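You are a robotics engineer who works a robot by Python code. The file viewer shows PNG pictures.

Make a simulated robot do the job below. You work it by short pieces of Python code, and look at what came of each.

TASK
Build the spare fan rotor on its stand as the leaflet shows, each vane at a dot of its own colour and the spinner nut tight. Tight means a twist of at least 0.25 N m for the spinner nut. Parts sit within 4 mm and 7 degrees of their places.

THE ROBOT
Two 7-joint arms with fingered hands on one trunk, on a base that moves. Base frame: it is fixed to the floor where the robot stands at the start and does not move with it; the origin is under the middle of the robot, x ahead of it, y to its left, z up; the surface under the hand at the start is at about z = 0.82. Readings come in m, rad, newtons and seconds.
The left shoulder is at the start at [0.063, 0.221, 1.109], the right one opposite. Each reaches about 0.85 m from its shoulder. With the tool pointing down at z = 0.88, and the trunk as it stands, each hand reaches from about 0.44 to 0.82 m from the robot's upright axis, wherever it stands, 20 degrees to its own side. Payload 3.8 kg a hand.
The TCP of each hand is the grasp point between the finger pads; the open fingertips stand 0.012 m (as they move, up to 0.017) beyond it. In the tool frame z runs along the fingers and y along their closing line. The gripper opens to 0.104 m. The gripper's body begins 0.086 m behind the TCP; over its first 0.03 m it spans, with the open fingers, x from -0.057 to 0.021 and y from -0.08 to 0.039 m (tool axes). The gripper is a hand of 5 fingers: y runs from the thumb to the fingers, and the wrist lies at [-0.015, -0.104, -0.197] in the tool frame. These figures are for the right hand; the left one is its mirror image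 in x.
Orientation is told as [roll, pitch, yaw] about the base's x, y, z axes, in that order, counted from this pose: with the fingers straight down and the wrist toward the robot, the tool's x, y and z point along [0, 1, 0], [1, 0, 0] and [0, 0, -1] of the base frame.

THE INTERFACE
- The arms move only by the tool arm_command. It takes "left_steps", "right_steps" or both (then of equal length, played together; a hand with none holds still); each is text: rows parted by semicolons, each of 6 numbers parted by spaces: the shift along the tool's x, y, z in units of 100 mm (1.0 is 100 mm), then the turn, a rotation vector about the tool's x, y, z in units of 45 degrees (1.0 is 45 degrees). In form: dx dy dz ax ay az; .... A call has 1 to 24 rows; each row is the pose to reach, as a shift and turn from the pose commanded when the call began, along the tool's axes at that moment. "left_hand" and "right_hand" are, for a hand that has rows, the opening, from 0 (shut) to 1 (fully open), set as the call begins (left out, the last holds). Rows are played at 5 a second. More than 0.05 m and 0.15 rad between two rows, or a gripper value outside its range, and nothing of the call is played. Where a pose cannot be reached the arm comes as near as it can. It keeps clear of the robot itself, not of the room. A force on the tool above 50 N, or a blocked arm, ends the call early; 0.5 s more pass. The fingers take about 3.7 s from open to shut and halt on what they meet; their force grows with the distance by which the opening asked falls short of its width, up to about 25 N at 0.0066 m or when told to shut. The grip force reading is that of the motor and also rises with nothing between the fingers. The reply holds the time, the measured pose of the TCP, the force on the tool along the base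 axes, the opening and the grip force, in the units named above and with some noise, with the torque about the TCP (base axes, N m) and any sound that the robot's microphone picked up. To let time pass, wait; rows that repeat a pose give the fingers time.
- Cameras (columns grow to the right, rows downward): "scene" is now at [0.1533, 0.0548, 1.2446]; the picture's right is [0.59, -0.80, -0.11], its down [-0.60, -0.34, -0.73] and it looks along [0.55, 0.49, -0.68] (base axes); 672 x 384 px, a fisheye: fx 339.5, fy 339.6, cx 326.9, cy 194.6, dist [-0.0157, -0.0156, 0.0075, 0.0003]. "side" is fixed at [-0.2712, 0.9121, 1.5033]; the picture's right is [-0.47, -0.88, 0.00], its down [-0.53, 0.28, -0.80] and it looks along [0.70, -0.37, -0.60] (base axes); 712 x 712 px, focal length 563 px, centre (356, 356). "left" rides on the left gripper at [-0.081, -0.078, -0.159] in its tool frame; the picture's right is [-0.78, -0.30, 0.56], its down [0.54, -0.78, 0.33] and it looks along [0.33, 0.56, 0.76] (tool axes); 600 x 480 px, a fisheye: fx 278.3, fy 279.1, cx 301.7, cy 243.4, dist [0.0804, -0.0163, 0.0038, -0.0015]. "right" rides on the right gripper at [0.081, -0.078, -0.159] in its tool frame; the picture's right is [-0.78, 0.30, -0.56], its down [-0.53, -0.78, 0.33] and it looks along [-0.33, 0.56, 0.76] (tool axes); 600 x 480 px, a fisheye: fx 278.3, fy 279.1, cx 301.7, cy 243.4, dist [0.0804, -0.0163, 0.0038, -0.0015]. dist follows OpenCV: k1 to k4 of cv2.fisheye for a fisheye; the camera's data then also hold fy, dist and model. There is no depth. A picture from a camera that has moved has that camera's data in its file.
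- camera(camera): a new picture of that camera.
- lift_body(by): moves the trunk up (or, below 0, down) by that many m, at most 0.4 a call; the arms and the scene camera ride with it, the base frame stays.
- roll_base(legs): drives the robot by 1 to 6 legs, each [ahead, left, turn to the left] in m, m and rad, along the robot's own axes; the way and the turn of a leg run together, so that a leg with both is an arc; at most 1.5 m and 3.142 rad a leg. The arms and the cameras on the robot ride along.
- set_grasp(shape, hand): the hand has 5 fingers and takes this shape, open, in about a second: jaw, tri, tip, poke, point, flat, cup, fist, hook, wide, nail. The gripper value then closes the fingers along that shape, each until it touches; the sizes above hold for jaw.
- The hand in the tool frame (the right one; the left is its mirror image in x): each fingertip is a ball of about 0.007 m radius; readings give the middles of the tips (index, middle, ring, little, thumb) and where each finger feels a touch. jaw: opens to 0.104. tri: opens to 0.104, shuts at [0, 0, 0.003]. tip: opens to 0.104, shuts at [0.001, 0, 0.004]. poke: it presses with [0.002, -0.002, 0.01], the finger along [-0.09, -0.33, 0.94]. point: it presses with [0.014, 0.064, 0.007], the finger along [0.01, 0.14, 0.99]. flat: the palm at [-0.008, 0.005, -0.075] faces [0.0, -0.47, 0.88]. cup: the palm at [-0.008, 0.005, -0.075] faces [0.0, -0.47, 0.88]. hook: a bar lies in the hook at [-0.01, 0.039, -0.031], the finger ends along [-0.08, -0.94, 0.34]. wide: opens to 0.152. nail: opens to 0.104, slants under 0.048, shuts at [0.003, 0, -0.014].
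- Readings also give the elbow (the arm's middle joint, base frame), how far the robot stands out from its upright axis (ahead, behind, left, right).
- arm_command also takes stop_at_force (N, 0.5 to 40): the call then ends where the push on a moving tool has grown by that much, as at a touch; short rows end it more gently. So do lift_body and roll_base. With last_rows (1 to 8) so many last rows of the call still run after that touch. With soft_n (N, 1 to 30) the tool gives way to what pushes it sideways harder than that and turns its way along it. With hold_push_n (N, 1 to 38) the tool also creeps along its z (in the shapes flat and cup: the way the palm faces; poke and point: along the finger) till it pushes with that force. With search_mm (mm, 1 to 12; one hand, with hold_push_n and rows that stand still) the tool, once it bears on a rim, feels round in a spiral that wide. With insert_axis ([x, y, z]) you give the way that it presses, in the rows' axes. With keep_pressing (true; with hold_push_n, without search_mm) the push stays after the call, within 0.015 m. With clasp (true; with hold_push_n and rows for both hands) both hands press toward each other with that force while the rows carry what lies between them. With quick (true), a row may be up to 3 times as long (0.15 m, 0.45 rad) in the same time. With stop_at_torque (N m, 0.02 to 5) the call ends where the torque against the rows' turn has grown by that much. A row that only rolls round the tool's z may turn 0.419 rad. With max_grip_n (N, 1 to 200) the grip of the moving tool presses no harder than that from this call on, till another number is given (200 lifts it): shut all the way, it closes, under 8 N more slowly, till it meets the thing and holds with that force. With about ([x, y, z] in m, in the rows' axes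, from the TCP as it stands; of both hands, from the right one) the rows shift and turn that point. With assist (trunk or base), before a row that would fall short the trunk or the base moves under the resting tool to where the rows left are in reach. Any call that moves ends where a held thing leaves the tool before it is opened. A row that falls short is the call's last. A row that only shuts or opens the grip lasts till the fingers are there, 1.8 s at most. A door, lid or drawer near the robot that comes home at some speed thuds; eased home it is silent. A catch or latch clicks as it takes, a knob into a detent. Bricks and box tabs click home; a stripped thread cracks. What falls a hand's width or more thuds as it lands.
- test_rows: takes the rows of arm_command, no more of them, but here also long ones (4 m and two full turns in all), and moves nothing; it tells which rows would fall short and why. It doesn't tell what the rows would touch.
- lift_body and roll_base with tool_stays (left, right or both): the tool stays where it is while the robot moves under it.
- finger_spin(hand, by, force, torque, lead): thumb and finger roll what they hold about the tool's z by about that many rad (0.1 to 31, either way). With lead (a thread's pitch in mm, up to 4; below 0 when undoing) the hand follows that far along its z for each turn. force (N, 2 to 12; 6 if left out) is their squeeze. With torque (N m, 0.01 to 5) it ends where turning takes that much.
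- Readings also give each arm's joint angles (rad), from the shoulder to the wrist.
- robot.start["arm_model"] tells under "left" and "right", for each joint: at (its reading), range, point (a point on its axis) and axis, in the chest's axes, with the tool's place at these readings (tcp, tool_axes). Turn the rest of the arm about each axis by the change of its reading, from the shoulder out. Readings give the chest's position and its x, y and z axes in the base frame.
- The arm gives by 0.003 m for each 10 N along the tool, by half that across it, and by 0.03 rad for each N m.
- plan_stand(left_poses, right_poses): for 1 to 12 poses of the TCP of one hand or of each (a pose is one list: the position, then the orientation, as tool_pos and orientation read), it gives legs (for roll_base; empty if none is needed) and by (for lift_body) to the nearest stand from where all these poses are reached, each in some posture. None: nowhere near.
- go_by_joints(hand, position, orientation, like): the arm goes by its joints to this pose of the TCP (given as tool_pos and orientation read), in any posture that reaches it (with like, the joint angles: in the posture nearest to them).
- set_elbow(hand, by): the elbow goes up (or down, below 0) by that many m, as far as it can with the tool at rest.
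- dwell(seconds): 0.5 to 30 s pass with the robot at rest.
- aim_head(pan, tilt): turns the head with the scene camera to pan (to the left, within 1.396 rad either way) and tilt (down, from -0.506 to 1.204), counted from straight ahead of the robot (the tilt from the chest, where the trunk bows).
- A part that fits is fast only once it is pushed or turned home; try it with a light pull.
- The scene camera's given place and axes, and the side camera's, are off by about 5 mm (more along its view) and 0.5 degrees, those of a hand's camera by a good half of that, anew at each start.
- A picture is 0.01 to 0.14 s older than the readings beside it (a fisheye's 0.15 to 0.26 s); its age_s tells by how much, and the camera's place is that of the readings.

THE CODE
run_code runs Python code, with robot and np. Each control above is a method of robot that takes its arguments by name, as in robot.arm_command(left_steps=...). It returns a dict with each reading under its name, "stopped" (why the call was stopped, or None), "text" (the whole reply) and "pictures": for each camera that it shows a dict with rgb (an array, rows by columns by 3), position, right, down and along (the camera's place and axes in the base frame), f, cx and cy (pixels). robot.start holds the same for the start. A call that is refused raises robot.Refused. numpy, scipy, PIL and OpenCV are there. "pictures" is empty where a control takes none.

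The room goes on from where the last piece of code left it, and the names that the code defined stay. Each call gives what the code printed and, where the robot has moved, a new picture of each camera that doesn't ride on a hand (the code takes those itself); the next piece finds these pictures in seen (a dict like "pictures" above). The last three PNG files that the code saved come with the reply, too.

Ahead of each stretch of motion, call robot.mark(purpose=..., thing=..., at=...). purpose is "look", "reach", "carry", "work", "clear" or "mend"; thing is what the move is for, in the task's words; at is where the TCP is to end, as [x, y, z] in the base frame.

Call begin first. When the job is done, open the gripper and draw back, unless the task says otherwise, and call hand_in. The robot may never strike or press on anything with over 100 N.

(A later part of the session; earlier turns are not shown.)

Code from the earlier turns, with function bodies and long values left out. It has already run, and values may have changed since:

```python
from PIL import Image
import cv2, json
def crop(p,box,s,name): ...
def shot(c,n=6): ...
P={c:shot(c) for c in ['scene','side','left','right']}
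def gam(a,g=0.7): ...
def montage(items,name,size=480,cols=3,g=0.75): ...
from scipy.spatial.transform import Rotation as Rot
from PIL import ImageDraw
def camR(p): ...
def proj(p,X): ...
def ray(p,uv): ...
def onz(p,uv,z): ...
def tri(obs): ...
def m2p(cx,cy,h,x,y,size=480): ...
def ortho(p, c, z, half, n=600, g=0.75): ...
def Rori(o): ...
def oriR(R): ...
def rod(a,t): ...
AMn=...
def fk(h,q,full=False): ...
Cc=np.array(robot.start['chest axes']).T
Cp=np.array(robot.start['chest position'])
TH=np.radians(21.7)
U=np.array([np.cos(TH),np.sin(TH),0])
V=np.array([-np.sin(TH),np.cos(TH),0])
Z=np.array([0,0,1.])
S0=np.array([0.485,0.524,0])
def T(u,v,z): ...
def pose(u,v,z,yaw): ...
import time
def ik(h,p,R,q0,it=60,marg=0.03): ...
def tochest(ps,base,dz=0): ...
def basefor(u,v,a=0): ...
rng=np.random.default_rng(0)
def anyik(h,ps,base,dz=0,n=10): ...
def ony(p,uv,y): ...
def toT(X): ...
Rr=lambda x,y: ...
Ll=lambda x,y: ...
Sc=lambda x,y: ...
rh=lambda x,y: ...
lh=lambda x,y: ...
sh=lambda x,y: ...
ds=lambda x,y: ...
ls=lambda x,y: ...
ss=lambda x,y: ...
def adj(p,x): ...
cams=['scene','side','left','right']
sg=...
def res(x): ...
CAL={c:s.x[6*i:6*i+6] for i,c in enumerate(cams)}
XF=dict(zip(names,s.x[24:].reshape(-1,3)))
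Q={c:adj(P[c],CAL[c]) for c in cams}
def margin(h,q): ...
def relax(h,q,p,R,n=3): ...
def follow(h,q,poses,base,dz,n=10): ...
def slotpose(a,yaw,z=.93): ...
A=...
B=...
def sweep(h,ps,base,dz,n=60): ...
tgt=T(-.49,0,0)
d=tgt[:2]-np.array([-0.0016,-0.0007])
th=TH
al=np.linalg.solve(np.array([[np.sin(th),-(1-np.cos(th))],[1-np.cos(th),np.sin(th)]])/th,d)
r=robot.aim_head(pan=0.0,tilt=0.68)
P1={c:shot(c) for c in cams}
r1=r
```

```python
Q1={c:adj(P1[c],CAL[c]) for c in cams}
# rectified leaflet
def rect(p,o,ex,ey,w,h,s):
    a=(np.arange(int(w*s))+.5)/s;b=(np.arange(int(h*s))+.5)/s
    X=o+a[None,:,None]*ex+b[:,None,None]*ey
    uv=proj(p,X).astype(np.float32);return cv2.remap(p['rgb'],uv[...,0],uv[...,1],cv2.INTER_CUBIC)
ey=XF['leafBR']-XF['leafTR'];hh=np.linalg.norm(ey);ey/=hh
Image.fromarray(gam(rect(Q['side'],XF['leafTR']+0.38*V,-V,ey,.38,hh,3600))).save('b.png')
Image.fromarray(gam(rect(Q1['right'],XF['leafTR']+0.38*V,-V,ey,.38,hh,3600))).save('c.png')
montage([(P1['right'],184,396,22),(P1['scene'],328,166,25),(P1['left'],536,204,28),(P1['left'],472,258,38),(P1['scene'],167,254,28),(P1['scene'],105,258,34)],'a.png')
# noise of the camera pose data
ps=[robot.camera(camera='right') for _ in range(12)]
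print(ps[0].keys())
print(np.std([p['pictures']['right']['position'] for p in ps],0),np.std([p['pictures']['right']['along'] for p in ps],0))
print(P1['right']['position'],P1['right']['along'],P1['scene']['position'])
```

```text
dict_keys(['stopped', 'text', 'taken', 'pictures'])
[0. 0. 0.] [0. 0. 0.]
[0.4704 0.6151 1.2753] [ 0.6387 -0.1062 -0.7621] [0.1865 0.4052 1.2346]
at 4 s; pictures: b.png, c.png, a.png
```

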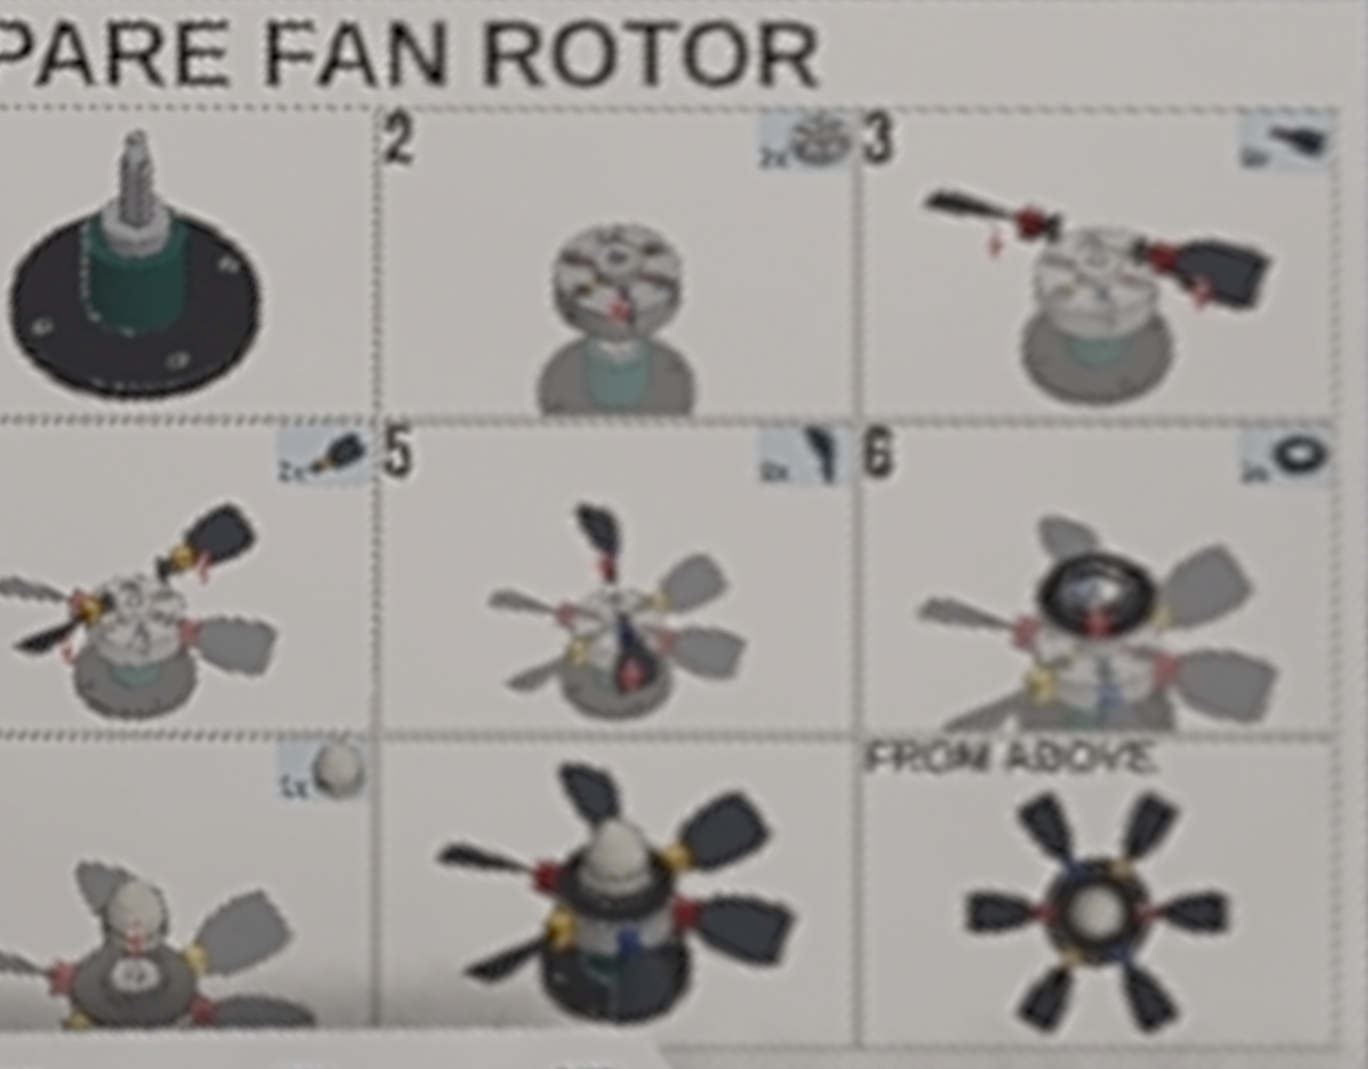

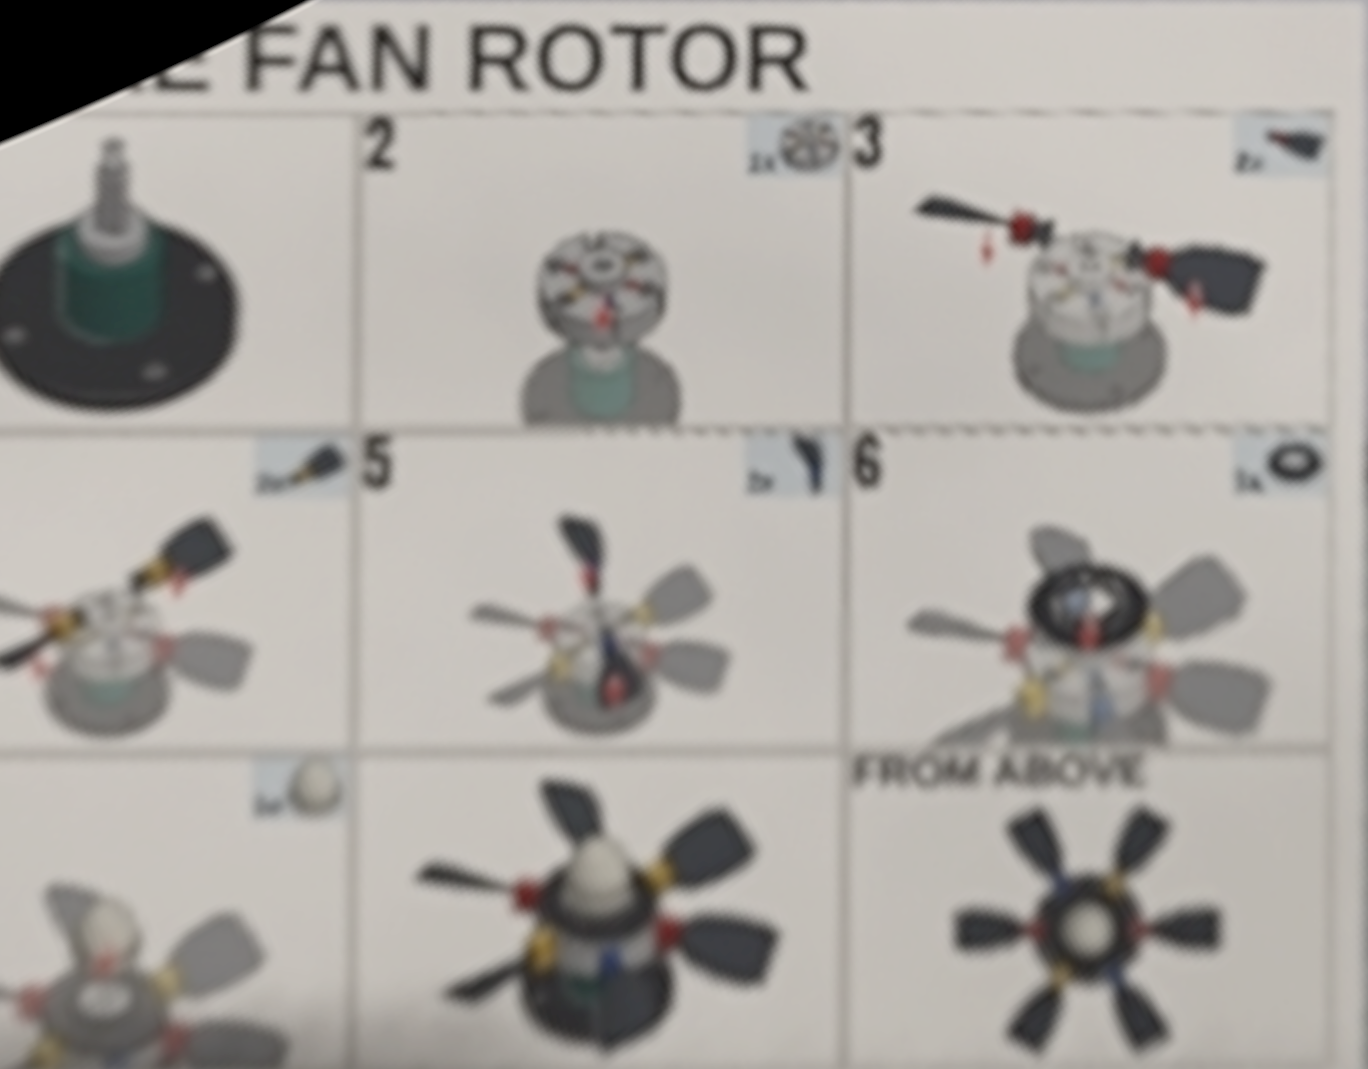

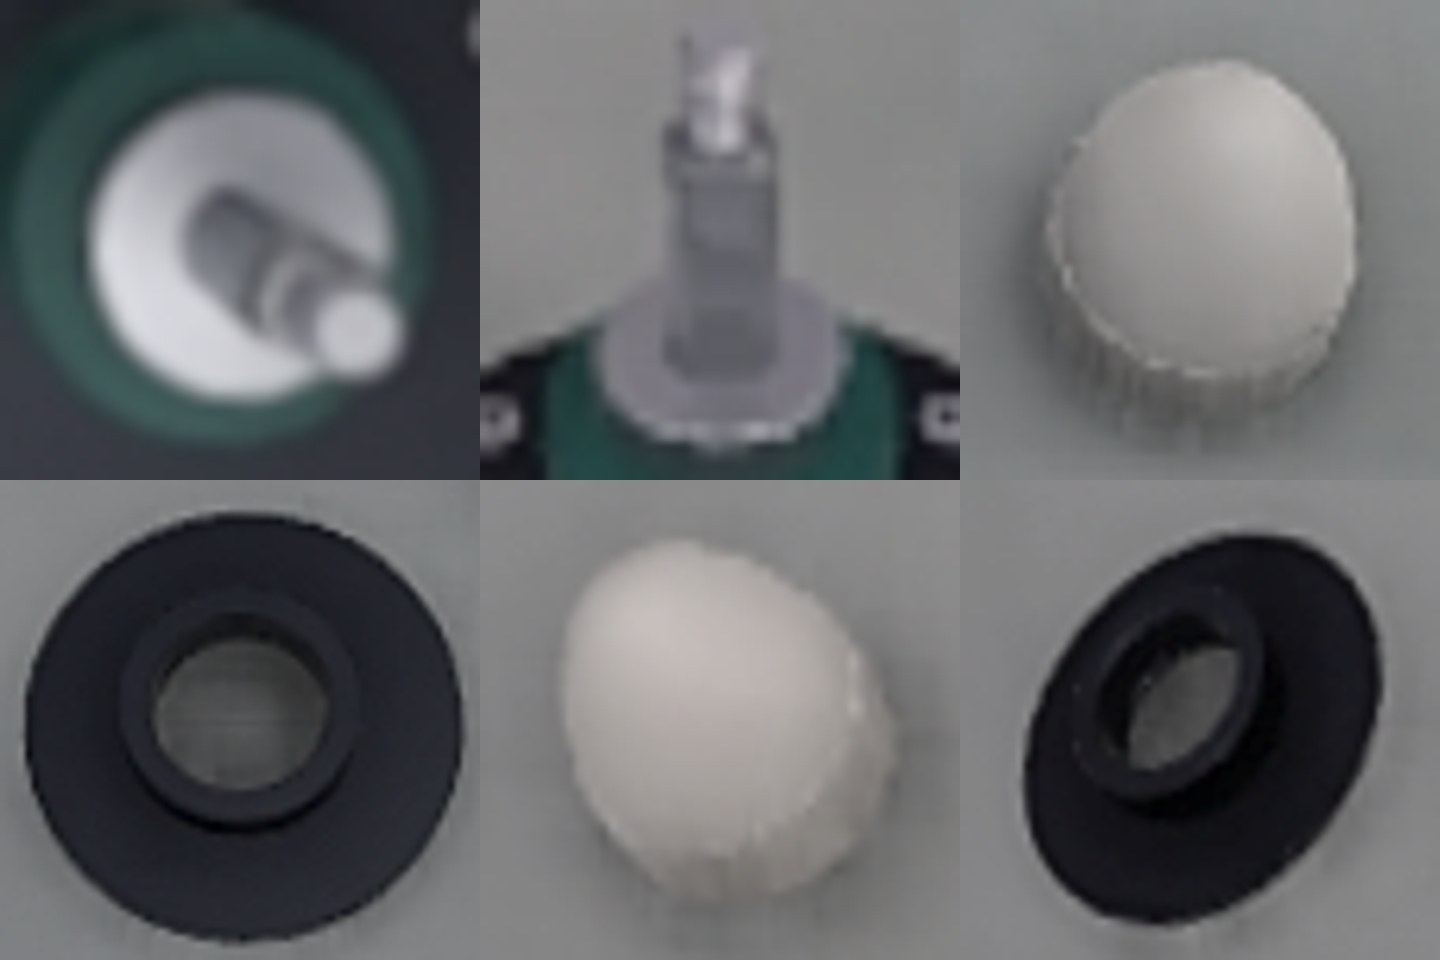

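```python
BASE=(0.0335,0.3443,0.379)
LA=[pose(.125,.33,.95,90),pose(.125,.33,.87,90),slotpose(90,0),pose(.125,.405,.87,90),slotpose(150,60),pose(.125,.255,.87,90),slotpose(30,-60),pose(-.108,.355,.84,30),pose(0,0,.94,-10),pose(-.10,.245,.84,20),pose(0,0,.95,-10)]
RA=[pose(-.076,-.465,.95,0),pose(-.076,-.465,.86,0),pose(0,0,1.0,-41),pose(0,0,.93,-41),pose(.125,-.33,.87,-90),slotpose(270,0),pose(.125,-.405,.87,-90),slotpose(330,60),pose(.125,-.255,.87,-90),slotpose(210,-60)]
for dz in [0,.06,.12,.18]:
    o=follow('left',np.array(r1['left_joint angles']),[[0.1619,0.9308,1.0892+dz,0,0,.378]]+LA,BASE,dz,6);print(dz,'L',[float(x[0]) for x in o])
    o2=follow('right',np.array([1,.9,-1,1.7,.5,-1.2,.8]),[RA[0]]+RA,BASE,dz,6);print(dz,'R',[float(x[0]) for x in o2])
    if dz==.12:
        for h,oo in [('left',o),('right',o2)]:
            for x in oo: print('    ',x[1].round(2),(Cc@fk(h,x[1],True)[2][3]+Cp+[0,0,dz]).round(2))
```

```text
0 L [0.06, 0.03, 0.1, 0.11, -1.0, -1.0, -1.0, -1.0, -1.0, -1.0, -1.0]
0 R [0.39, 0.39, 0.08, 0.19, 0.37, 0.36, 0.36, 0.46, 0.22, 0.23]
0.06 L [0.03, -1.0, 0.03, 0.03, -1.0, -1.0, -1.0, 0.07, 0.04, -1.0, 0.04]
0.06 R [0.39, 0.39, 0.09, 0.18, 0.39, 0.37, 0.4, 0.52, 0.25, 0.23]
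0.12 L [-1.0, -1.0, -1.0, -1.0, -1.0, -1.0, -1.0, 0.11, -1.0, -1.0, -1.0]
0.12 R [0.42, 0.44, 0.08, 0.17, 0.38, 0.41, 0.46, 0.59, 0.29, 0.23]
     [-1.12  2.54  0.91  1.32  1.4  -1.52  2.26] [0.31 0.37 1.28]
     [-1.12  2.54  0.72  1.4   1.42 -1.29  2.38] [0.31 0.37 1.27]
     [-1.12  2.54  0.99  2.11  0.82 -1.12  1.78] [0.31 0.37 1.28]
     [-1.12  2.54  0.6   1.26  1.49 -1.19  2.24] [0.31 0.37 1.27]
     [-1.12  2.54  1.12  2.2   1.23 -1.58  2.62] [0.31 0.37 1.28]
     [-1.12  2.54  0.82  1.53  1.39 -1.36  2.49] [0.31 0.37 1.27]
     [-1.12  2.54  0.96  1.72  1.79 -0.43 -0.08] [0.31 0.37 1.28]
     [-0.68  1.47  0.18  2.32  0.29 -1.1   1.68] [0.06 0.51 1.19]
     [-1.12  2.54  1.06  2.11  0.85 -1.01  1.62] [0.31 0.37 1.28]
     [-0.95  2.27  0.33  2.37  0.35 -1.12  2.32] [0.25 0.44 1.28]
     [-1.12  2.54  1.09  2.11  0.87 -1.03  1.6 ] [0.31 0.37 1.28]
     [ 0.64  2.03 -0.99  2.09  1.44 -0.33  0.4 ] [ 0.03 -0.49  1.33]
     [ 0.67  1.81 -1.17  1.97  0.96 -0.28  0.72] [ 0.05 -0.51  1.27]
     [ 1.72  0.27 -1.62  1.79  1.   -1.91  2.17] [ 0.35 -0.27  1.22]
     [ 1.85  0.19 -1.95  1.75  1.11 -1.64  2.33] [ 0.35 -0.25  1.24]
     [ 1.68  0.58 -1.96  1.14  1.16 -1.53  2.24] [ 0.32 -0.36  1.2 ]
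     [ 1.81  0.69 -1.93  2.1   0.75 -1.25  1.65] [ 0.31 -0.38  1.23]
     [ 1.57  0.72 -1.76  1.09  1.   -1.52  2.08] [ 0.3  -0.39  1.18]
     [ 1.73  0.68 -1.82  1.69  1.55 -0.67 -0.06] [ 0.31 -0.38  1.21]
     [ 1.51  0.46 -1.66  1.11  0.96 -1.72  2.27] [ 0.33 -0.32  1.16]
     [ 1.91  0.2  -1.99  1.87  1.33 -1.74  2.72] [ 0.35 -0.25  1.26]
0.18 L [-1.0, -1.0, -1.0, -1.0, -1.0, -1.0, -1.0, 0.03, -1.0, -1.0, -1.0]
0.18 R [0.49, 0.52, 0.08, 0.19, 0.37, 0.5, 0.55, 0.65, 0.36, 0.21]
at 4 s; pictures: none, as the robot has not moved
```

```python
robot.mark(purpose='reach',thing='hub',at=pose(-.076,-.465,.94,30)[:3])
r=robot.lift_body(by=0.1);print(r['text']);last=r
P2={c:shot(c) for c in ['scene','left','right']};r2=r
def chest(r): return np.array(r['chest axes']).T,np.array(r['chest position'])
def sweep2(h,ps,n=40):
    C,c=chest(last);p=C.T@(np.array(ps[:3])-c);R=C.T@Rori(ps[3:]);m=AMn[h];out=[]
    for i in range(n):
        q,ok=ik(h,p,R,rng.uniform(m['rng'][:,0],m['rng'][:,1]),it=50)
        if ok and q[5]<0: out.append(np.r_[q,toT(C@fk(h,q,True)[2][3]+c)])
    out=np.array(out);return out[np.argsort(out[:,-1])].round(2)
print(sweep2('right',pose(-.076,-.465,.94,30),50))
print(sweep2('right',pose(0,0,1.0,-11),40))
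for c,rr,PP in [('right',r1,P1),('right',r2,P2),('left',r1,P1),('left',r2,P2),('right',robot.start,P),('left',robot.start,P)]:
    Rt=Rori(rr[c+'_orientation']);print(c,Rt.T@(PP[c]['position']-rr[c+'_tool_pos']),Rt.T@PP[c]['along'],Rt.T@PP[c]['right'])
```

```text
t: 5.9
left_tool_pos: [0.1627, 0.9307, 1.1879]
left_orientation: [-0.001, -0.002, 0.378]
left_force: [-0.5, -0.3, 0.3]
left_ft_torque: [-0.01, 0.0, 0.01]
left_opening: 0.1038
left_finger_force: 0.1
left_shape: jaw
left_fingertips: [[-0.0048, 0.0581, 0.0034], [0.0106, 0.06, 0.0039], [0.0284, 0.0608, -0.0003], [0.0426, 0.0574, -0.0195], [-0.0005, -0.0594, 0.0016]]
left_joint angles: [0.243, 1.065, 0.85, 1.972, 1.251, -2.007, 0.009]
left_elbow: [-0.0839, 0.8236, 1.0984]
right_tool_pos: [0.5721, 0.5719, 1.2143]
right_orientation: [-0.003, 0.005, 0.378]
right_force: [-0.3, -0.1, 0.2]
right_ft_torque: [-0.01, 0.02, -0.02]
right_opening: 0.1038
right_finger_force: 0.1
right_shape: jaw
right_fingertips: [[0.0059, 0.0581, 0.0032], [-0.0104, 0.0588, 0.0048], [-0.027, 0.0588, -0.0003], [-0.0429, 0.0568, -0.0188], [-0.0003, -0.0592, 0.002]]
right_joint angles: [1.967, 0.239, -1.438, 1.244, -1.881, 1.524, -2.152]
right_elbow: [0.4125, 0.2126, 1.3128]
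trunk travel left (down, up): [-0.29, 0.166]
robot x, y, heading: [0.0335, 0.3441, 0.379]
stands out: [0.664, 0.389, 0.561, 0.362]
chest position: [0.0241, 0.3412, 1.2177]
chest axes: [[0.9271, 0.3672, -0.0751], [-0.3682, 0.9297, -0.0002], [0.0698, 0.0279, 0.9972]]
head pan, tilt: [0.002, 0.681]
[[ 0.39  0.3   0.76  1.78  0.67 -1.95 -0.99 -0.35 -0.33  0.96]
 [ 0.36  0.34  0.73  1.78  0.72 -1.92 -0.95 -0.36 -0.34  0.96]
 [ 0.19  0.53  0.63  1.78  0.97 -1.76 -0.8  -0.41 -0.38  0.98]
 [ 0.07  0.66  0.58  1.78  1.11 -1.63 -0.72 -0.43 -0.41  1.  ]
 [-0.41  1.14  0.57  1.78  1.56 -1.15 -0.61 -0.48 -0.49  1.11]
 [ 1.28 -0.16  1.48  1.78 -0.63 -1.97 -1.96 -0.18 -0.2   1.11]
 [-0.47  1.18  0.59  1.78  1.6  -1.11 -0.61 -0.49 -0.5   1.12]
 [-0.5   1.19  0.61  1.78  1.62 -1.09 -0.61 -0.49 -0.5   1.12]
 [-0.63  1.25  0.68  1.78  1.68 -1.02 -0.62 -0.49 -0.5   1.14]
 [-1.07  1.36  0.99  1.78  1.83 -0.89 -0.65 -0.48 -0.51  1.18]
 [-1.1   1.36  1.02  1.78  1.84 -0.88 -0.65 -0.48 -0.51  1.19]
 [ 1.91 -0.05  2.01  1.78 -1.23 -1.51 -2.3  -0.17 -0.23  1.28]
 [-0.27  2.29 -0.53  1.78 -2.73 -0.48 -1.8  -0.37 -0.45  1.38]
 [-0.4   2.43 -0.57  1.78 -2.37 -0.57 -2.05 -0.34 -0.42  1.39]
 [-0.47  2.52 -0.6   1.78 -2.2  -0.64 -2.16 -0.32 -0.4   1.4 ]
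 [-0.47  2.52 -0.6   1.78 -2.19 -0.64 -2.16 -0.32 -0.4   1.4 ]
 [-0.48  2.53 -0.6   1.78 -2.17 -0.66 -2.17 -0.31 -0.4   1.4 ]]
[[ 0.49 -0.34 -0.47  1.86 -0.53 -1.83  0.45 -0.32 -0.11  0.98]
 [ 0.48 -0.37 -0.46  1.86 -0.55 -1.82  0.43 -0.33 -0.1   0.98]
 [ 0.48 -0.37 -0.46  1.86 -0.56 -1.82  0.43 -0.33 -0.1   0.98]
 [ 0.48 -0.37 -0.46  1.86 -0.56 -1.82  0.43 -0.33 -0.1   0.98]
 [ 0.48 -0.37 -0.46  1.87 -0.56 -1.82  0.43 -0.33 -0.1   0.98]
 [ 0.71 -0.02 -0.69  1.86 -0.11 -1.94  0.8  -0.27 -0.2   0.99]
 [ 0.83  0.11 -0.81  1.86  0.09 -1.94  0.97 -0.24 -0.23  1.02]
 [ 1.    0.25 -0.98  1.87  0.33 -1.9   1.18 -0.22 -0.27  1.05]
 [ 1.22  0.36 -1.19  1.87  0.57 -1.81  1.38 -0.19 -0.3   1.11]
 [ 1.27  0.38 -1.24  1.87  0.61 -1.79  1.41 -0.19 -0.3   1.12]
 [ 1.29  0.39 -1.27  1.86  0.64 -1.77  1.43 -0.19 -0.31  1.13]
 [ 1.29  0.39 -1.27  1.87  0.64 -1.77  1.44 -0.19 -0.31  1.13]
 [ 1.47  0.42 -1.44  1.87  0.78 -1.68  1.55 -0.18 -0.31  1.17]
 [ 1.58  0.43 -1.55  1.86  0.86 -1.61  1.61 -0.18 -0.32  1.2 ]
 [ 2.25  0.21 -2.22  1.87  1.34 -1.07  1.89 -0.21 -0.26  1.37]]
right [ 0.0791 -0.0789 -0.1601] [-0.3339  0.5563  0.761 ] [-0.7762  0.2957 -0.5568]
right [ 0.0779 -0.0775 -0.1599] [-0.3329  0.556   0.7616] [-0.7766  0.2966 -0.5561]
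left [-0.0796 -0.078  -0.1593] [0.3323 0.5554 0.7624] [-0.7758 -0.2987  0.5558]
left [-0.0802 -0.0797 -0.1589] [0.3324 0.5572 0.761 ] [-0.776  -0.297   0.5564]
right [ 0.0782 -0.0784 -0.1599] [-0.3345  0.5542  0.7621] [-0.7771  0.2952 -0.5559]
left [-0.0792 -0.079  -0.1574] [0.3326 0.5579 0.7604] [-0.7752 -0.2973  0.5573]
at 6 s; pictures: scene, side
```

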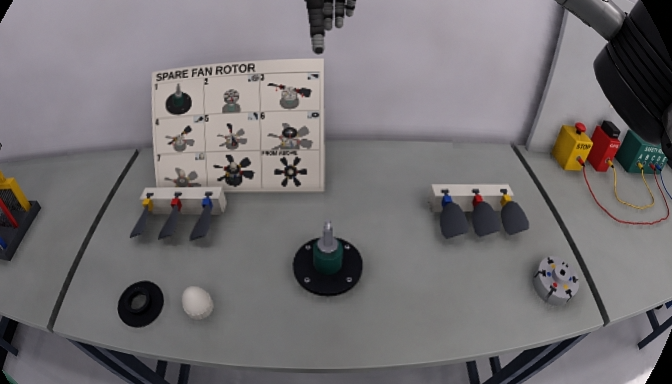

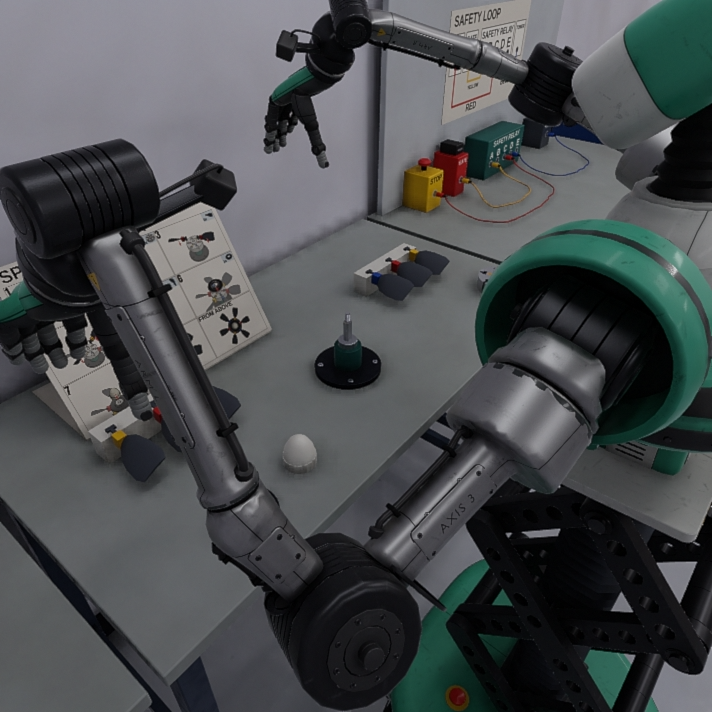

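```python
LOG=[]
def show(r,h):
    global last; last=r
    o=r[h+'_orientation']
    print('t',r['t'],'stopped:',r['stopped'],'| T',toT(r[h+'_tool_pos']),'rp',o[:2],'yaw',round(np.degrees(o[2]-TH),2),'F',r[h+'_force'],'M',r[h+'_ft_torque'],'open',r[h+'_opening'],'grip',r[h+'_finger_force'])
    known=('t:','left_tool','left_orientation','left_force:','left_ft','left_opening','left_finger_force','left_shape','left_fingertips','left_joint','left_elbow','trunk travel','robot x','stands out','chest','head pan')
    for l in r['text'].split('\n'):
        if not l.replace('right_','left_').startswith(known): print('   >',l)
def look(h,n=4):
    p=shot(h,n);p['cam']=h
    if h in('left','right'):
        p['tool']=np.array(last[h+'_tool_pos']);p['ori']=np.array(last[h+'_orientation']);LOG.append(p)
    return p
for c,rr,PP in [('right',r1,P1),('right',r2,P2),('left',r1,P1),('left',r2,P2),('right',robot.start,P),('left',robot.start,P)]:
    PP[c].update(cam=c,tool=np.array(rr[c+'_tool_pos']),ori=np.array(rr[c+'_orientation']));LOG.append(PP[c])
for PP in (P,P1,P2):
    for c in PP: PP[c]['cam']=c
ps=pose(-.076,-.465,.94,41)
robot.mark(purpose='reach',thing='hub',at=ps[:3])
r=robot.set_grasp(shape='tri',hand='right');show(r,'right');print(r['right_fingertips'])
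r=robot.go_by_joints(hand='right',position=ps[:3],orientation=ps[3:],like=[0.1,0.8,0.5,1.7,1.2,-1.55,-0.7]);show(r,'right');print(r['right_joint angles'])
CMD={'right':(np.array(ps[:3]),Rori(ps[3:]))}
H1=look('right')
def big(p,name): Image.fromarray(gam(p['rgb'],.8)).resize((p['rgb'].shape[1]*2,p['rgb'].shape[0]*2),Image.BICUBIC).save(name)
big(H1,'a.png')
```

```text
t 6.8 stopped: None | T [0.0979 0.0108 1.2145] rp [-0.001, 0.003] yaw -0.04 F [0.4, 0.0, 0.3] M [0.0, 0.02, 0.01] open 0.1022 grip 0.0
[[0.0083, 0.0582, 0.0028], [-0.0087, 0.0588, 0.004], [-0.0245, -0.008, -0.0515], [-0.0365, -0.0093, -0.0542], [-0.0003, -0.0592, 0.002]]
t 11.7 stopped: None | T [-0.0754 -0.4645  0.9402] rp [-0.001, -0.002] yaw 41.15 F [0.9, 0.3, 0.0] M [0.03, -0.03, -0.01] open 0.1018 grip 0.0
[0.031, 0.824, 0.499, 1.691, 1.33, -1.573, -0.867]
at 12 s; pictures: scene, side, a.png
```

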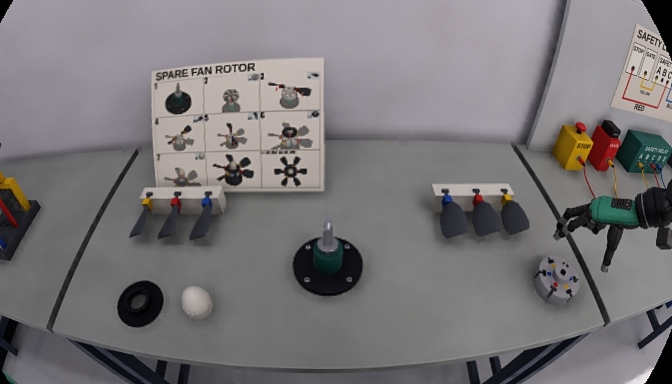

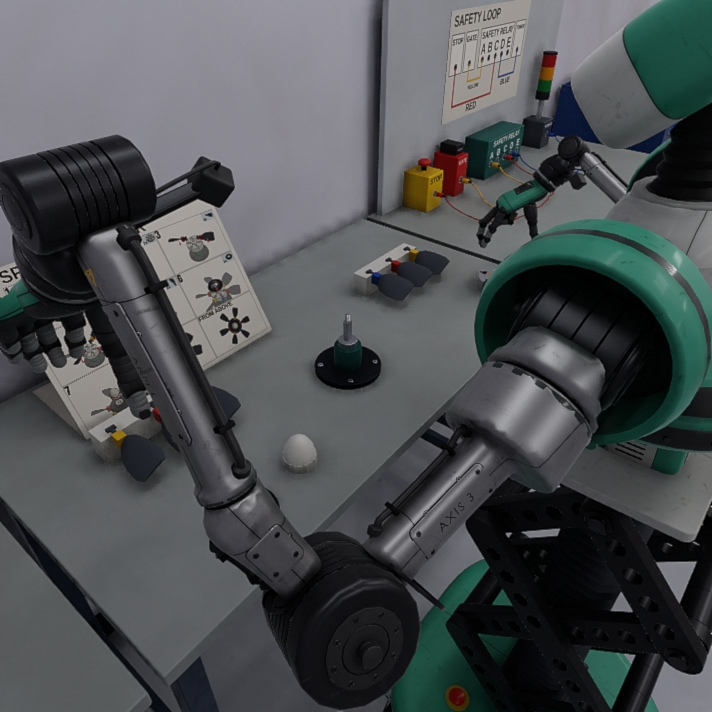

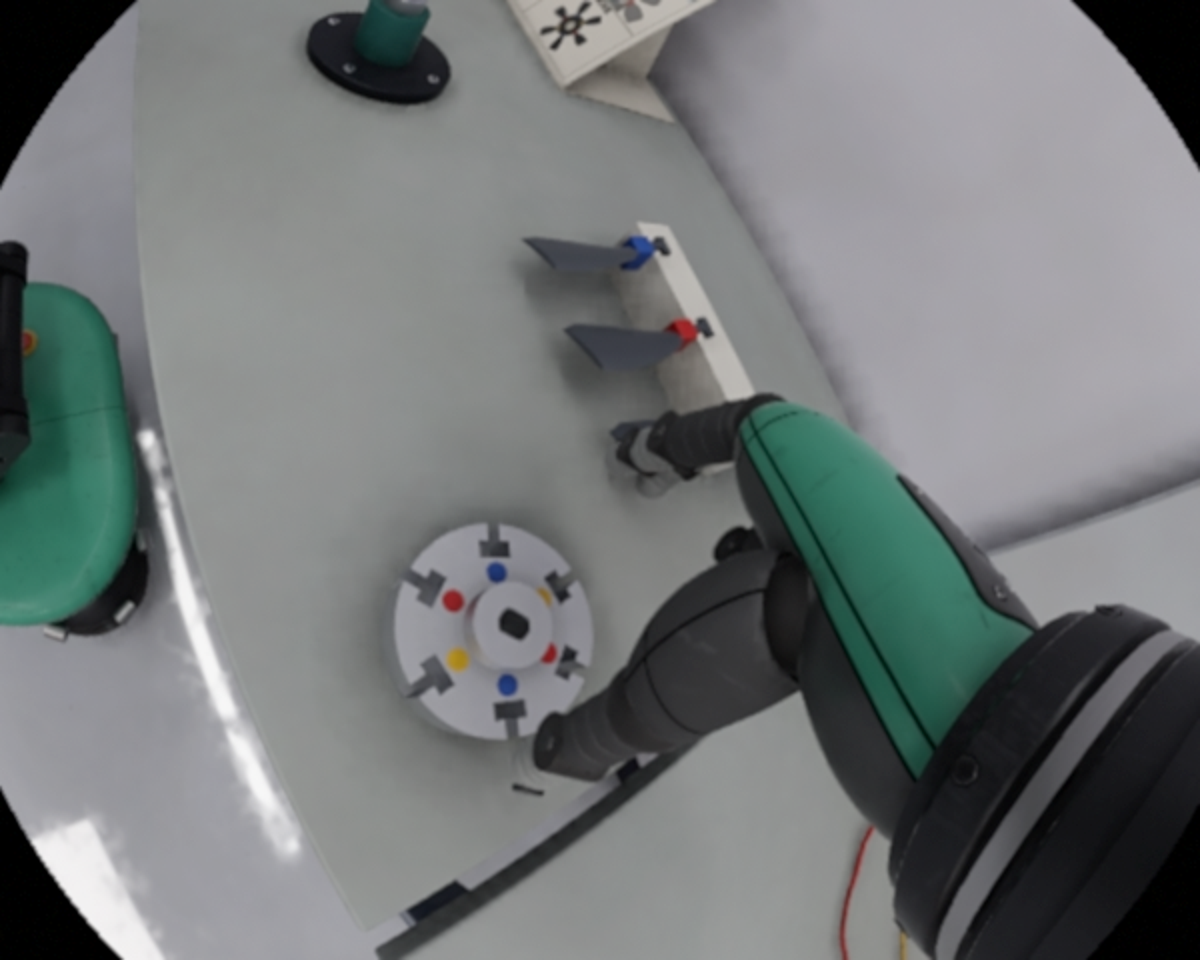

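```python
from scipy.ndimage import map_coordinates, gaussian_filter1d
PAR={};PRI={}
def par(n,v,s): PAR[n]=np.array(v,float).ravel();PRI[n]=(PAR[n].copy(),np.broadcast_to(np.array(s,float),PAR[n].shape).copy())
for c in cams: par('cam_'+c,np.zeros(6),sg[c]);PAR['cam_'+c]=CAL[c].copy()
TM=np.array([U,V,Z]).T
def objTR(x): return S0+TM@x[:3],TM@Rot.from_euler('ZYX',[x[5],x[4],x[3]]).as_matrix()   # u v z roll pitch yaw (table frame)
def circ(c,r,n,a0=0,a1=2*np.pi):
    a=a0+(np.arange(n)+.5)/n*(a1-a0)
    return np.array(c)+r*np.stack([np.cos(a),np.sin(a),0*a],1),np.stack([-np.sin(a),np.cos(a),0*a],1)
def seg(a,b,n,m=0.2):
    a=np.array(a,float);b=np.array(b,float);t=np.linspace(m,1-m,n)[:,None] if n>1 else np.array([[.5]])
    return a+t*(b-a),np.tile((b-a)/np.linalg.norm(b-a),(n,1))
def pack(L): return np.vstack([l[1][0] for l in L]),np.vstack([l[1][1] for l in L]),np.concatenate([[l[0]]*len(l[1][0]) for l in L])
RZ6=[rod(Z,k*np.pi/3) for k in range(6)]
def m_hub(g):
    Rd,rd,Rh,r1,r2,hw,nw,Rb,hb,bw,br=g;L=[]
    one=[('dot',circ([Rd,0,0],rd,12)),('rim',circ([0,0,0],Rh,8,.15,np.pi/3-.15)),('slot',seg([r1,hw,0],[r1,-hw,0],4)),('slot',seg([r1,-hw,0],[r2,-hw,0],2,.35)),('slot',seg([r2,hw,0],[r1,hw,0],2,.35)),
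         ('slot',seg([r2,-hw,0],[r2,-nw,0],1)),('slot',seg([r2,nw,0],[r2,hw,0],1)),('slot',seg([r2,-nw,0],[Rh,-nw,0],2,.35)),('slot',seg([Rh,nw,0],[r2,nw,0],2,.35))]
    X,D,N=pack(one)
    bl=np.sqrt(max(br**2-bw**2,1e-8));a=np.arctan2(bw,bl)*.7
    X2,D2,N2=pack([('boss',circ([0,0,hb],Rb,24)),('bore',seg([-bl,-bw,hb],[bl,-bw,hb],4)),('bore',seg([bl,bw,hb],[-bl,bw,hb],4)),('bore',circ([0,0,hb],br,4,-a,a)),('bore',circ([0,0,hb],br,4,np.pi-a,np.pi+a))])
    return np.vstack([X@R.T for R in RZ6]+[X2]),np.vstack([D@R.T for R in RZ6]+[D2]),np.concatenate([N]*6+[N2])
def cylhide(X,c,r,z0,z1):
    d=c-X;hid=np.zeros(len(X),bool)
    for z in np.linspace(z0,z1,14):
        t=(z-X[:,2])/d[:,2];q=X+d*t[:,None];hid|=(t>1e-3)&(np.hypot(q[:,0],q[:,1])<r)
    return hid
def v_hub(g,X,D,N,c): return ~cylhide(X,c,g[7]+.001,0.0005,g[8])
def m_stand(g):
    b,rb,zb,Rp,zp,Rs,zt,rt=g   # origin on the shoulder
    return pack([('bolt',circ([sx*b,sy*b,zb],rb,8)) for sx in(-1,1) for sy in(-1,1)]+[('plate',circ([0,0,zp],Rp,48)),('shl',circ([0,0,0],Rs,32)),('stud',circ([0,0,zt],rt,12))])
def v_stand(g,X,D,N,c):
    far=np.einsum('ij,ij->i',np.cross(D,Z),c-X)<0
    return ~cylhide(X,c,.026,g[4],-.009)&~cylhide(X,c,.019,-.009,-.001)&~cylhide(X,c,.009,0.001,.055)&((N!='plate')|far)
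def m_vane(g):
    cl,cw,ch,t1,t2,tw,nw,zt=g  # origin: middle of collar top; +x toward the root
    L=[('ctop',seg([cl,-cw,0],[cl,cw,0],5)),('ctop',seg([cl,cw,0],[-cl,cw,0],5)),('ctop',seg([-cl,cw,0],[-cl,-cw,0],5)),('ctop',seg([-cl,-cw,0],[cl,-cw,0],5))]
    L+=[('T',seg([t2,-tw,zt],[t2,tw,zt],5)),('T',seg([t2,tw,zt],[t1,tw,zt],2,.35)),('T',seg([t1,-tw,zt],[t2,-tw,zt],2,.35)),('T',seg([t1,tw,zt],[t1,nw,zt],2,.35)),('T',seg([t1,-nw,zt],[t1,-tw,zt],2,.35)),
        ('T',seg([t1,nw,zt],[cl+.003,nw,zt],2,.35)),('T',seg([cl+.003,-nw,zt],[t1,-nw,zt],2,.35))]
    return pack(L)
def v_all(g,X,D,N,c): return np.ones(len(X),bool)
MOD={'hub':(m_hub,v_hub),'stand':(m_stand,v_stand),'vane':(m_vane,v_all)}
POL={'dot':1,'slot':1,'bore':1,'bolt':-1,'plate':1,'shl':-1,'T':1}   # +1: brighter outside
par('g_hub',[.027,.005,.052,.0355,.0435,.008,.003,.019,.014,.0055,.0075],.002)
par('g_stand',[.0375,.004,-.056,.0625,-.057,.018,.056,.005],.002)
par('g_vane',[.008,.008,.026,.019,.027,.008,.003,0],.002)
FLAT=[.02,.02,.02,1e-4,1e-4,.1]
par('hub0',[-.076,-.465,.853,0,0,np.radians(130.8)],FLAT);par('stand',[-.0018,0,.8913,0,0,0],FLAT)
VN={'Rb':-.255,'Rr':-.33,'Ry':-.405,'Lb':.255,'Lr':.33,'Ly':.405}
for n,v in VN.items(): par(n,[.128 if v<0 else .121,v+(.002 if v<0 else 0),.876,0,0,0],FLAT)
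VID=[0]
def reg(p,s=(.0003,.0008)):
    if 'id' not in p:
        VID[0]+=1;p['id']='view%d'%VID[0];par(p['id'],np.zeros(6),[s[0]]*3+[s[1]]*3)
    return p
def cam(p): return adj(p,PAR['cam_'+p['cam']]+(PAR[p['id']] if 'id' in p else 0))
def world(o,m):
    t,R=objTR(PAR[o]);X,D,N=MOD[m][0](PAR['g_'+m]);return t+X@R.T,D@R.T,N
OBS={}
def measure(p,o,m,w=2.5,minG=4,only=None,excl=None):
    reg(p);q=cam(p);t,R=objTR(PAR[o]);g=PAR['g_'+m];X,D,N=MOD[m][0](g)
    vis=MOD[m][1](g,X,D,N,R.T@(q['position']-t))
    if only: vis&=np.isin(N,only)
    Xw=t+X@R.T;uv=proj(q,Xw);d=proj(q,Xw+1e-4*D@R.T)-uv;d/=np.linalg.norm(d,axis=1)[:,None];n=np.stack([-d[:,1],d[:,0]],1)
    H,W=p['rgb'].shape[:2];vis&=(uv[:,0]>5)&(uv[:,0]<W-5)&(uv[:,1]>5)&(uv[:,1]<H-5)
    if 'mask' in p: vis&=map_coordinates(p['mask'],uv.T[::-1],order=0,mode='nearest')==0
    if excl is not None: vis&=~excl(X,N,uv)
    s=np.arange(-w-1,w+1.01,.125);S=uv[:,None]+s[None,:,None]*n[:,None]
    I=cv2.remap(p['rgb'].astype(np.float32),S[...,0].astype(np.float32),S[...,1].astype(np.float32),cv2.INTER_CUBIC)
    G=gaussian_filter1d(I,4,axis=1,order=1,mode='nearest')*8;mag=np.sqrt((G**2).mean(2));sgn=np.sign(G.sum(2))
    pol=np.array([POL.get(x,0) for x in N])[:,None];mag=np.where((pol!=0)&(sgn!=pol),0,mag)
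    idx=[];tg=[]
    for i in np.where(vis)[0]:
        a=mag[i];k=[j for j in range(8,len(s)-8) if a[j]>=a[j-1] and a[j]>a[j+1] and a[j]>minG]
        if not k: continue
        j=max(k,key=lambda j:a[j]*np.exp(-.5*(s[j]/w)**2));off=s[j]+.125*.5*(a[j-1]-a[j+1])/(a[j-1]-2*a[j]+a[j+1]-1e-9)
        idx.append(i);tg.append(uv[i]+off*n[i])
    if len(idx)<4: OBS.pop((p['id'],o),None);return None
    OBS[(p['id'],o)]=dict(p=p,o=o,m=m,idx=np.array(idx),tg=np.array(tg),n=n[idx]);return (p['id'],o)
def resid(b): return ((proj(cam(b['p']),world(b['o'],b['m'])[0][b['idx']])-b['tg'])*b['n']).sum(1)
def solve(keys,free=None,it=3,sig=.3):
    B=[OBS[k] for k in keys if k];dep=lambda b:['cam_'+b['p']['cam'],b['p']['id'],b['o'],'g_'+b['m']]
    fr=sorted({n for b in B for n in dep(b) if free is None or n in free});off={};k=0
    for n in fr: off[n]=k;k+=len(PAR[n])
    for _ in range(it):
        A=np.zeros((k,k));y=np.zeros(k)
        for n in fr:
            i=np.arange(len(PAR[n]))+off[n];A[i,i]+=1/PRI[n][1]**2;y[i]+=(PRI[n][0]-PAR[n])/PRI[n][1]**2
        for b in B:
            r=resid(b);J=[];ii=[]
            for n in dep(b):
                if n in off:
                    for j in range(len(PAR[n])):
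                        PAR[n][j]+=1e-6;J.append((resid(b)-r)/1e-6);PAR[n][j]-=1e-6;ii.append(off[n]+j)
            if not ii: continue
            J=np.array(J);wt=1/(1+(r/sig/1.5)**2)/sig**2/2
            A[np.ix_(ii,ii)]+=(J*wt)@J.T;y[ii]-=(J*wt)@r
        dx=np.linalg.solve(A,y)
        for n in fr: PAR[n]+=dx[off[n]:off[n]+len(PAR[n])]
    sd=np.sqrt(np.diag(np.linalg.inv(A)));return {n:sd[off[n]:off[n]+len(PAR[n])] for n in fr}
def overlay(items,name,size=480,cols=3,pad=6,g=.75):
    rows=(len(items)+cols-1)//cols;M=Image.new('RGB',(size*min(cols,len(items)),size*rows))
    for i,(p,o,m) in enumerate(items):
        uv=proj(cam(p),world(o,m)[0]);c=np.round((uv.max(0)+uv.min(0))/2).astype(int);h=int((uv.max(0)-uv.min(0)).max()/2+pad)
        im=Image.fromarray(gam(p['rgb'],g)).crop((c[0]-h,c[1]-h,c[0]+h,c[1]+h)).resize((size,size),Image.BICUBIC);dr=ImageDraw.Draw(im)
        f=lambda a:(a+.5-c+h)*size/2/h
        for x,y in f(uv): dr.ellipse((x-1.5,y-1.5,x+1.5,y+1.5),fill=(0,255,0))
        b=OBS.get((p.get('id'),o))
        if b:
            for x,y in f(b['tg']): dr.ellipse((x-1,y-1,x+1,y+1),fill=(255,0,255))
        M.paste(im,((i%cols)*size,(i//cols)*size))
    M.save(name)
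for p in P.values(): reg(p,(.0006,.001))
SET=[(p,'hub0','hub') for p in [P['right'],P['left'],P['scene'],H1]]+[(p,'stand','stand') for p in [P['left'],P['scene'],P['side'],P1['scene'],P1['right'],P2['scene'],P2['right'],P2['left'],H1]]
for n in ['Rb','Rr','Ry']: SET+=[(p,n,'vane') for p in [P['right'],P['left'],P['scene'],P1['scene'],P2['scene']]]
SET+=[(H1,'Rb','vane'),(H1,'Rr','vane'),(P1['right'],'Rr','vane'),(P1['right'],'Ry','vane'),(P1['right'],'Lb','vane'),(P1['right'],'Lr','vane')]
for n in ['Lb','Lr','Ly']: SET+=[(p,n,'vane') for p in [P['side'],P1['left'],P2['left'],P2['right'],P1['scene'],P2['scene']]]
t0=time.time()
for w in [3,2,1.5,1.2]:
    keys=[measure(*s,w=w) for s in SET];sd=solve(keys,it=2)
print(time.time()-t0)
for n in sd: print(n,PAR[n],sd[n] if not n.startswith(('g_','view')) else '')
print([ (k,round(float(np.median(np.abs(resid(OBS[k])))),2)) for k in keys if k])
overlay(SET[:12],'a.png',size=380,cols=4);overlay(SET[13::2][:20],'b.png',size=290,cols=5)
```

```text
3.28885555267334
Lb [0.1212 0.2564 0.8741 0.     0.     0.0227] [0.0008 0.0007 0.0016 0.0001 0.0001 0.0072]
Lr [0.1199 0.3315 0.8738 0.     0.     0.0201] [0.0009 0.0007 0.0016 0.0001 0.0001 0.0074]
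Ly [ 0.1186  0.4063  0.8736  0.     -0.      0.0227] [0.0009 0.0008 0.0016 0.0001 0.0001 0.0084]
Rb [ 0.1309 -0.253   0.8747  0.     -0.      0.0309] [0.0006 0.0006 0.0015 0.0001 0.0001 0.0087]
Rr [ 0.1326 -0.3282  0.8745 -0.     -0.      0.0267] [0.0006 0.0006 0.0015 0.0001 0.0001 0.0088]
Ry [ 0.1338 -0.403   0.875  -0.     -0.      0.0291] [0.0006 0.0006 0.0015 0.0001 0.0001 0.011 ]
cam_left [-0.0015 -0.0044  0.0008 -0.0019  0.0012 -0.0068] [0.0011 0.001  0.0014 0.0015 0.0013 0.0009]
cam_right [-0.001  -0.0026  0.0003  0.0003  0.0043 -0.0032] [0.0009 0.0008 0.0013 0.0009 0.0009 0.0008]
cam_scene [ 0.0037  0.0012  0.0051  0.0011 -0.0084 -0.0039] [0.0008 0.0011 0.0013 0.0013 0.001  0.0009]
cam_side [ 0.0012  0.0015 -0.006  -0.0049  0.0041 -0.0033] [0.0023 0.0022 0.0016 0.0022 0.0023 0.0016]
g_hub [0.0272 0.0049 0.0523 0.0352 0.0432 0.0081 0.0032 0.0201 0.0141 0.0057 0.0075] 
g_stand [ 0.0375  0.005  -0.0559  0.0645 -0.0579  0.0179  0.0578  0.0045] 
g_vane [ 0.0095  0.0079  0.026   0.0184  0.0296  0.0087  0.0038 -0.0013] 
hub0 [-0.0722 -0.4666  0.8518  0.     -0.      2.2893] [0.0006 0.0006 0.0015 0.0001 0.0001 0.0014]
stand [-0.0005 -0.0006  0.891   0.     -0.      0.0192] [0.0007 0.0006 0.0015 0.0001 0.0001 0.0017]
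view1 [ 0.      0.0004  0.0008 -0.0003  0.      0.0014] 
view10 [ 0.     -0.      0.     -0.0002  0.0002 -0.0003] 
view11 [ 0.0001  0.      0.     -0.0002  0.0002  0.0001] 
view2 [ 0.      0.0001 -0.0001 -0.0002  0.0002 -0.0001] 
view3 [-0.0006 -0.0004 -0.0002  0.0003 -0.0004 -0.0004] 
view4 [-0.0003  0.0003 -0.0005  0.0007 -0.0011 -0.0009] 
view5 [-0.0001 -0.0001 -0.0001  0.     -0.0006  0.0006] 
view6 [-0.0001  0.0001  0.0005 -0.0012 -0.0007 -0.0008] 
view7 [-0.0003 -0.0001  0.0005 -0.0001  0.0008 -0.0002] 
view8 [ 0.0002 -0.0002 -0.0007  0.0014  0.0005 -0.0002] 
view9 [ 0.0004  0.0001 -0.0003 -0.0004  0.0008 -0.0001] 
[(('view4', 'hub0'), 0.11), (('view3', 'hub0'), 0.1), (('view1', 'hub0'), 0.13), (('view5', 'hub0'), 0.13), (('view3', 'stand'), 0.12), (('view1', 'stand'), 0.19), (('view2', 'stand'), 0.17), (('view6', 'stand'), 0.17), (('view7', 'stand'), 0.09), (('view8', 'stand'), 0.19), (('view9', 'stand'), 0.09), (('view10', 'stand'), 0.12), (('view5', 'stand'), 0.16), (('view4', 'Rb'), 0.14), (('view3', 'Rb'), 0.14), (('view1', 'Rb'), 0.31), (('view6', 'Rb'), 0.2), (('view8', 'Rb'), 0.17), (('view4', 'Rr'), 0.23), (('view3', 'Rr'), 0.13), (('view1', 'Rr'), 0.37), (('view6', 'Rr'), 0.28), (('view8', 'Rr'), 0.27), (('view4', 'Ry'), 0.18), (('view3', 'Ry'), 0.13), (('view1', 'Ry'), 0.2), (('view6', 'Ry'), 0.23), (('view8', 'Ry'), 0.24), (('view5', 'Rb'), 0.21), (('view5', 'Rr'), 0.17), (('view7', 'Rr'), 0.14), (('view7', 'Ry'), 0.18), (('view7', 'Lb'), 0.15), (('view7', 'Lr'), 0.2), (('view2', 'Lb'), 0.11), (('view11', 'Lb'), 0.11), (('view10', 'Lb'), 0.14), (('view9', 'Lb'), 0.2), (('view6', 'Lb'), 0.2), (('view8', 'Lb'), 0.31), (('view2', 'Lr'), 0.1), (('view11', 'Lr'), 0.1), (('view10', 'Lr'), 0.14), (('view9', 'Lr'), 0.18), (('view6', 'Lr'), 0.22), (('view8', 'Lr'),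 0.18), (('view2', 'Ly'), 0.11), (('view11', 'Ly'), 0.14), (('view10', 'Ly'), 0.19), (('view9', 'Ly'), 0.17), (('view6', 'Ly'), 0.19), (('view8', 'Ly'), 0.18)]
at 12 s; pictures: a.png, b.png
```

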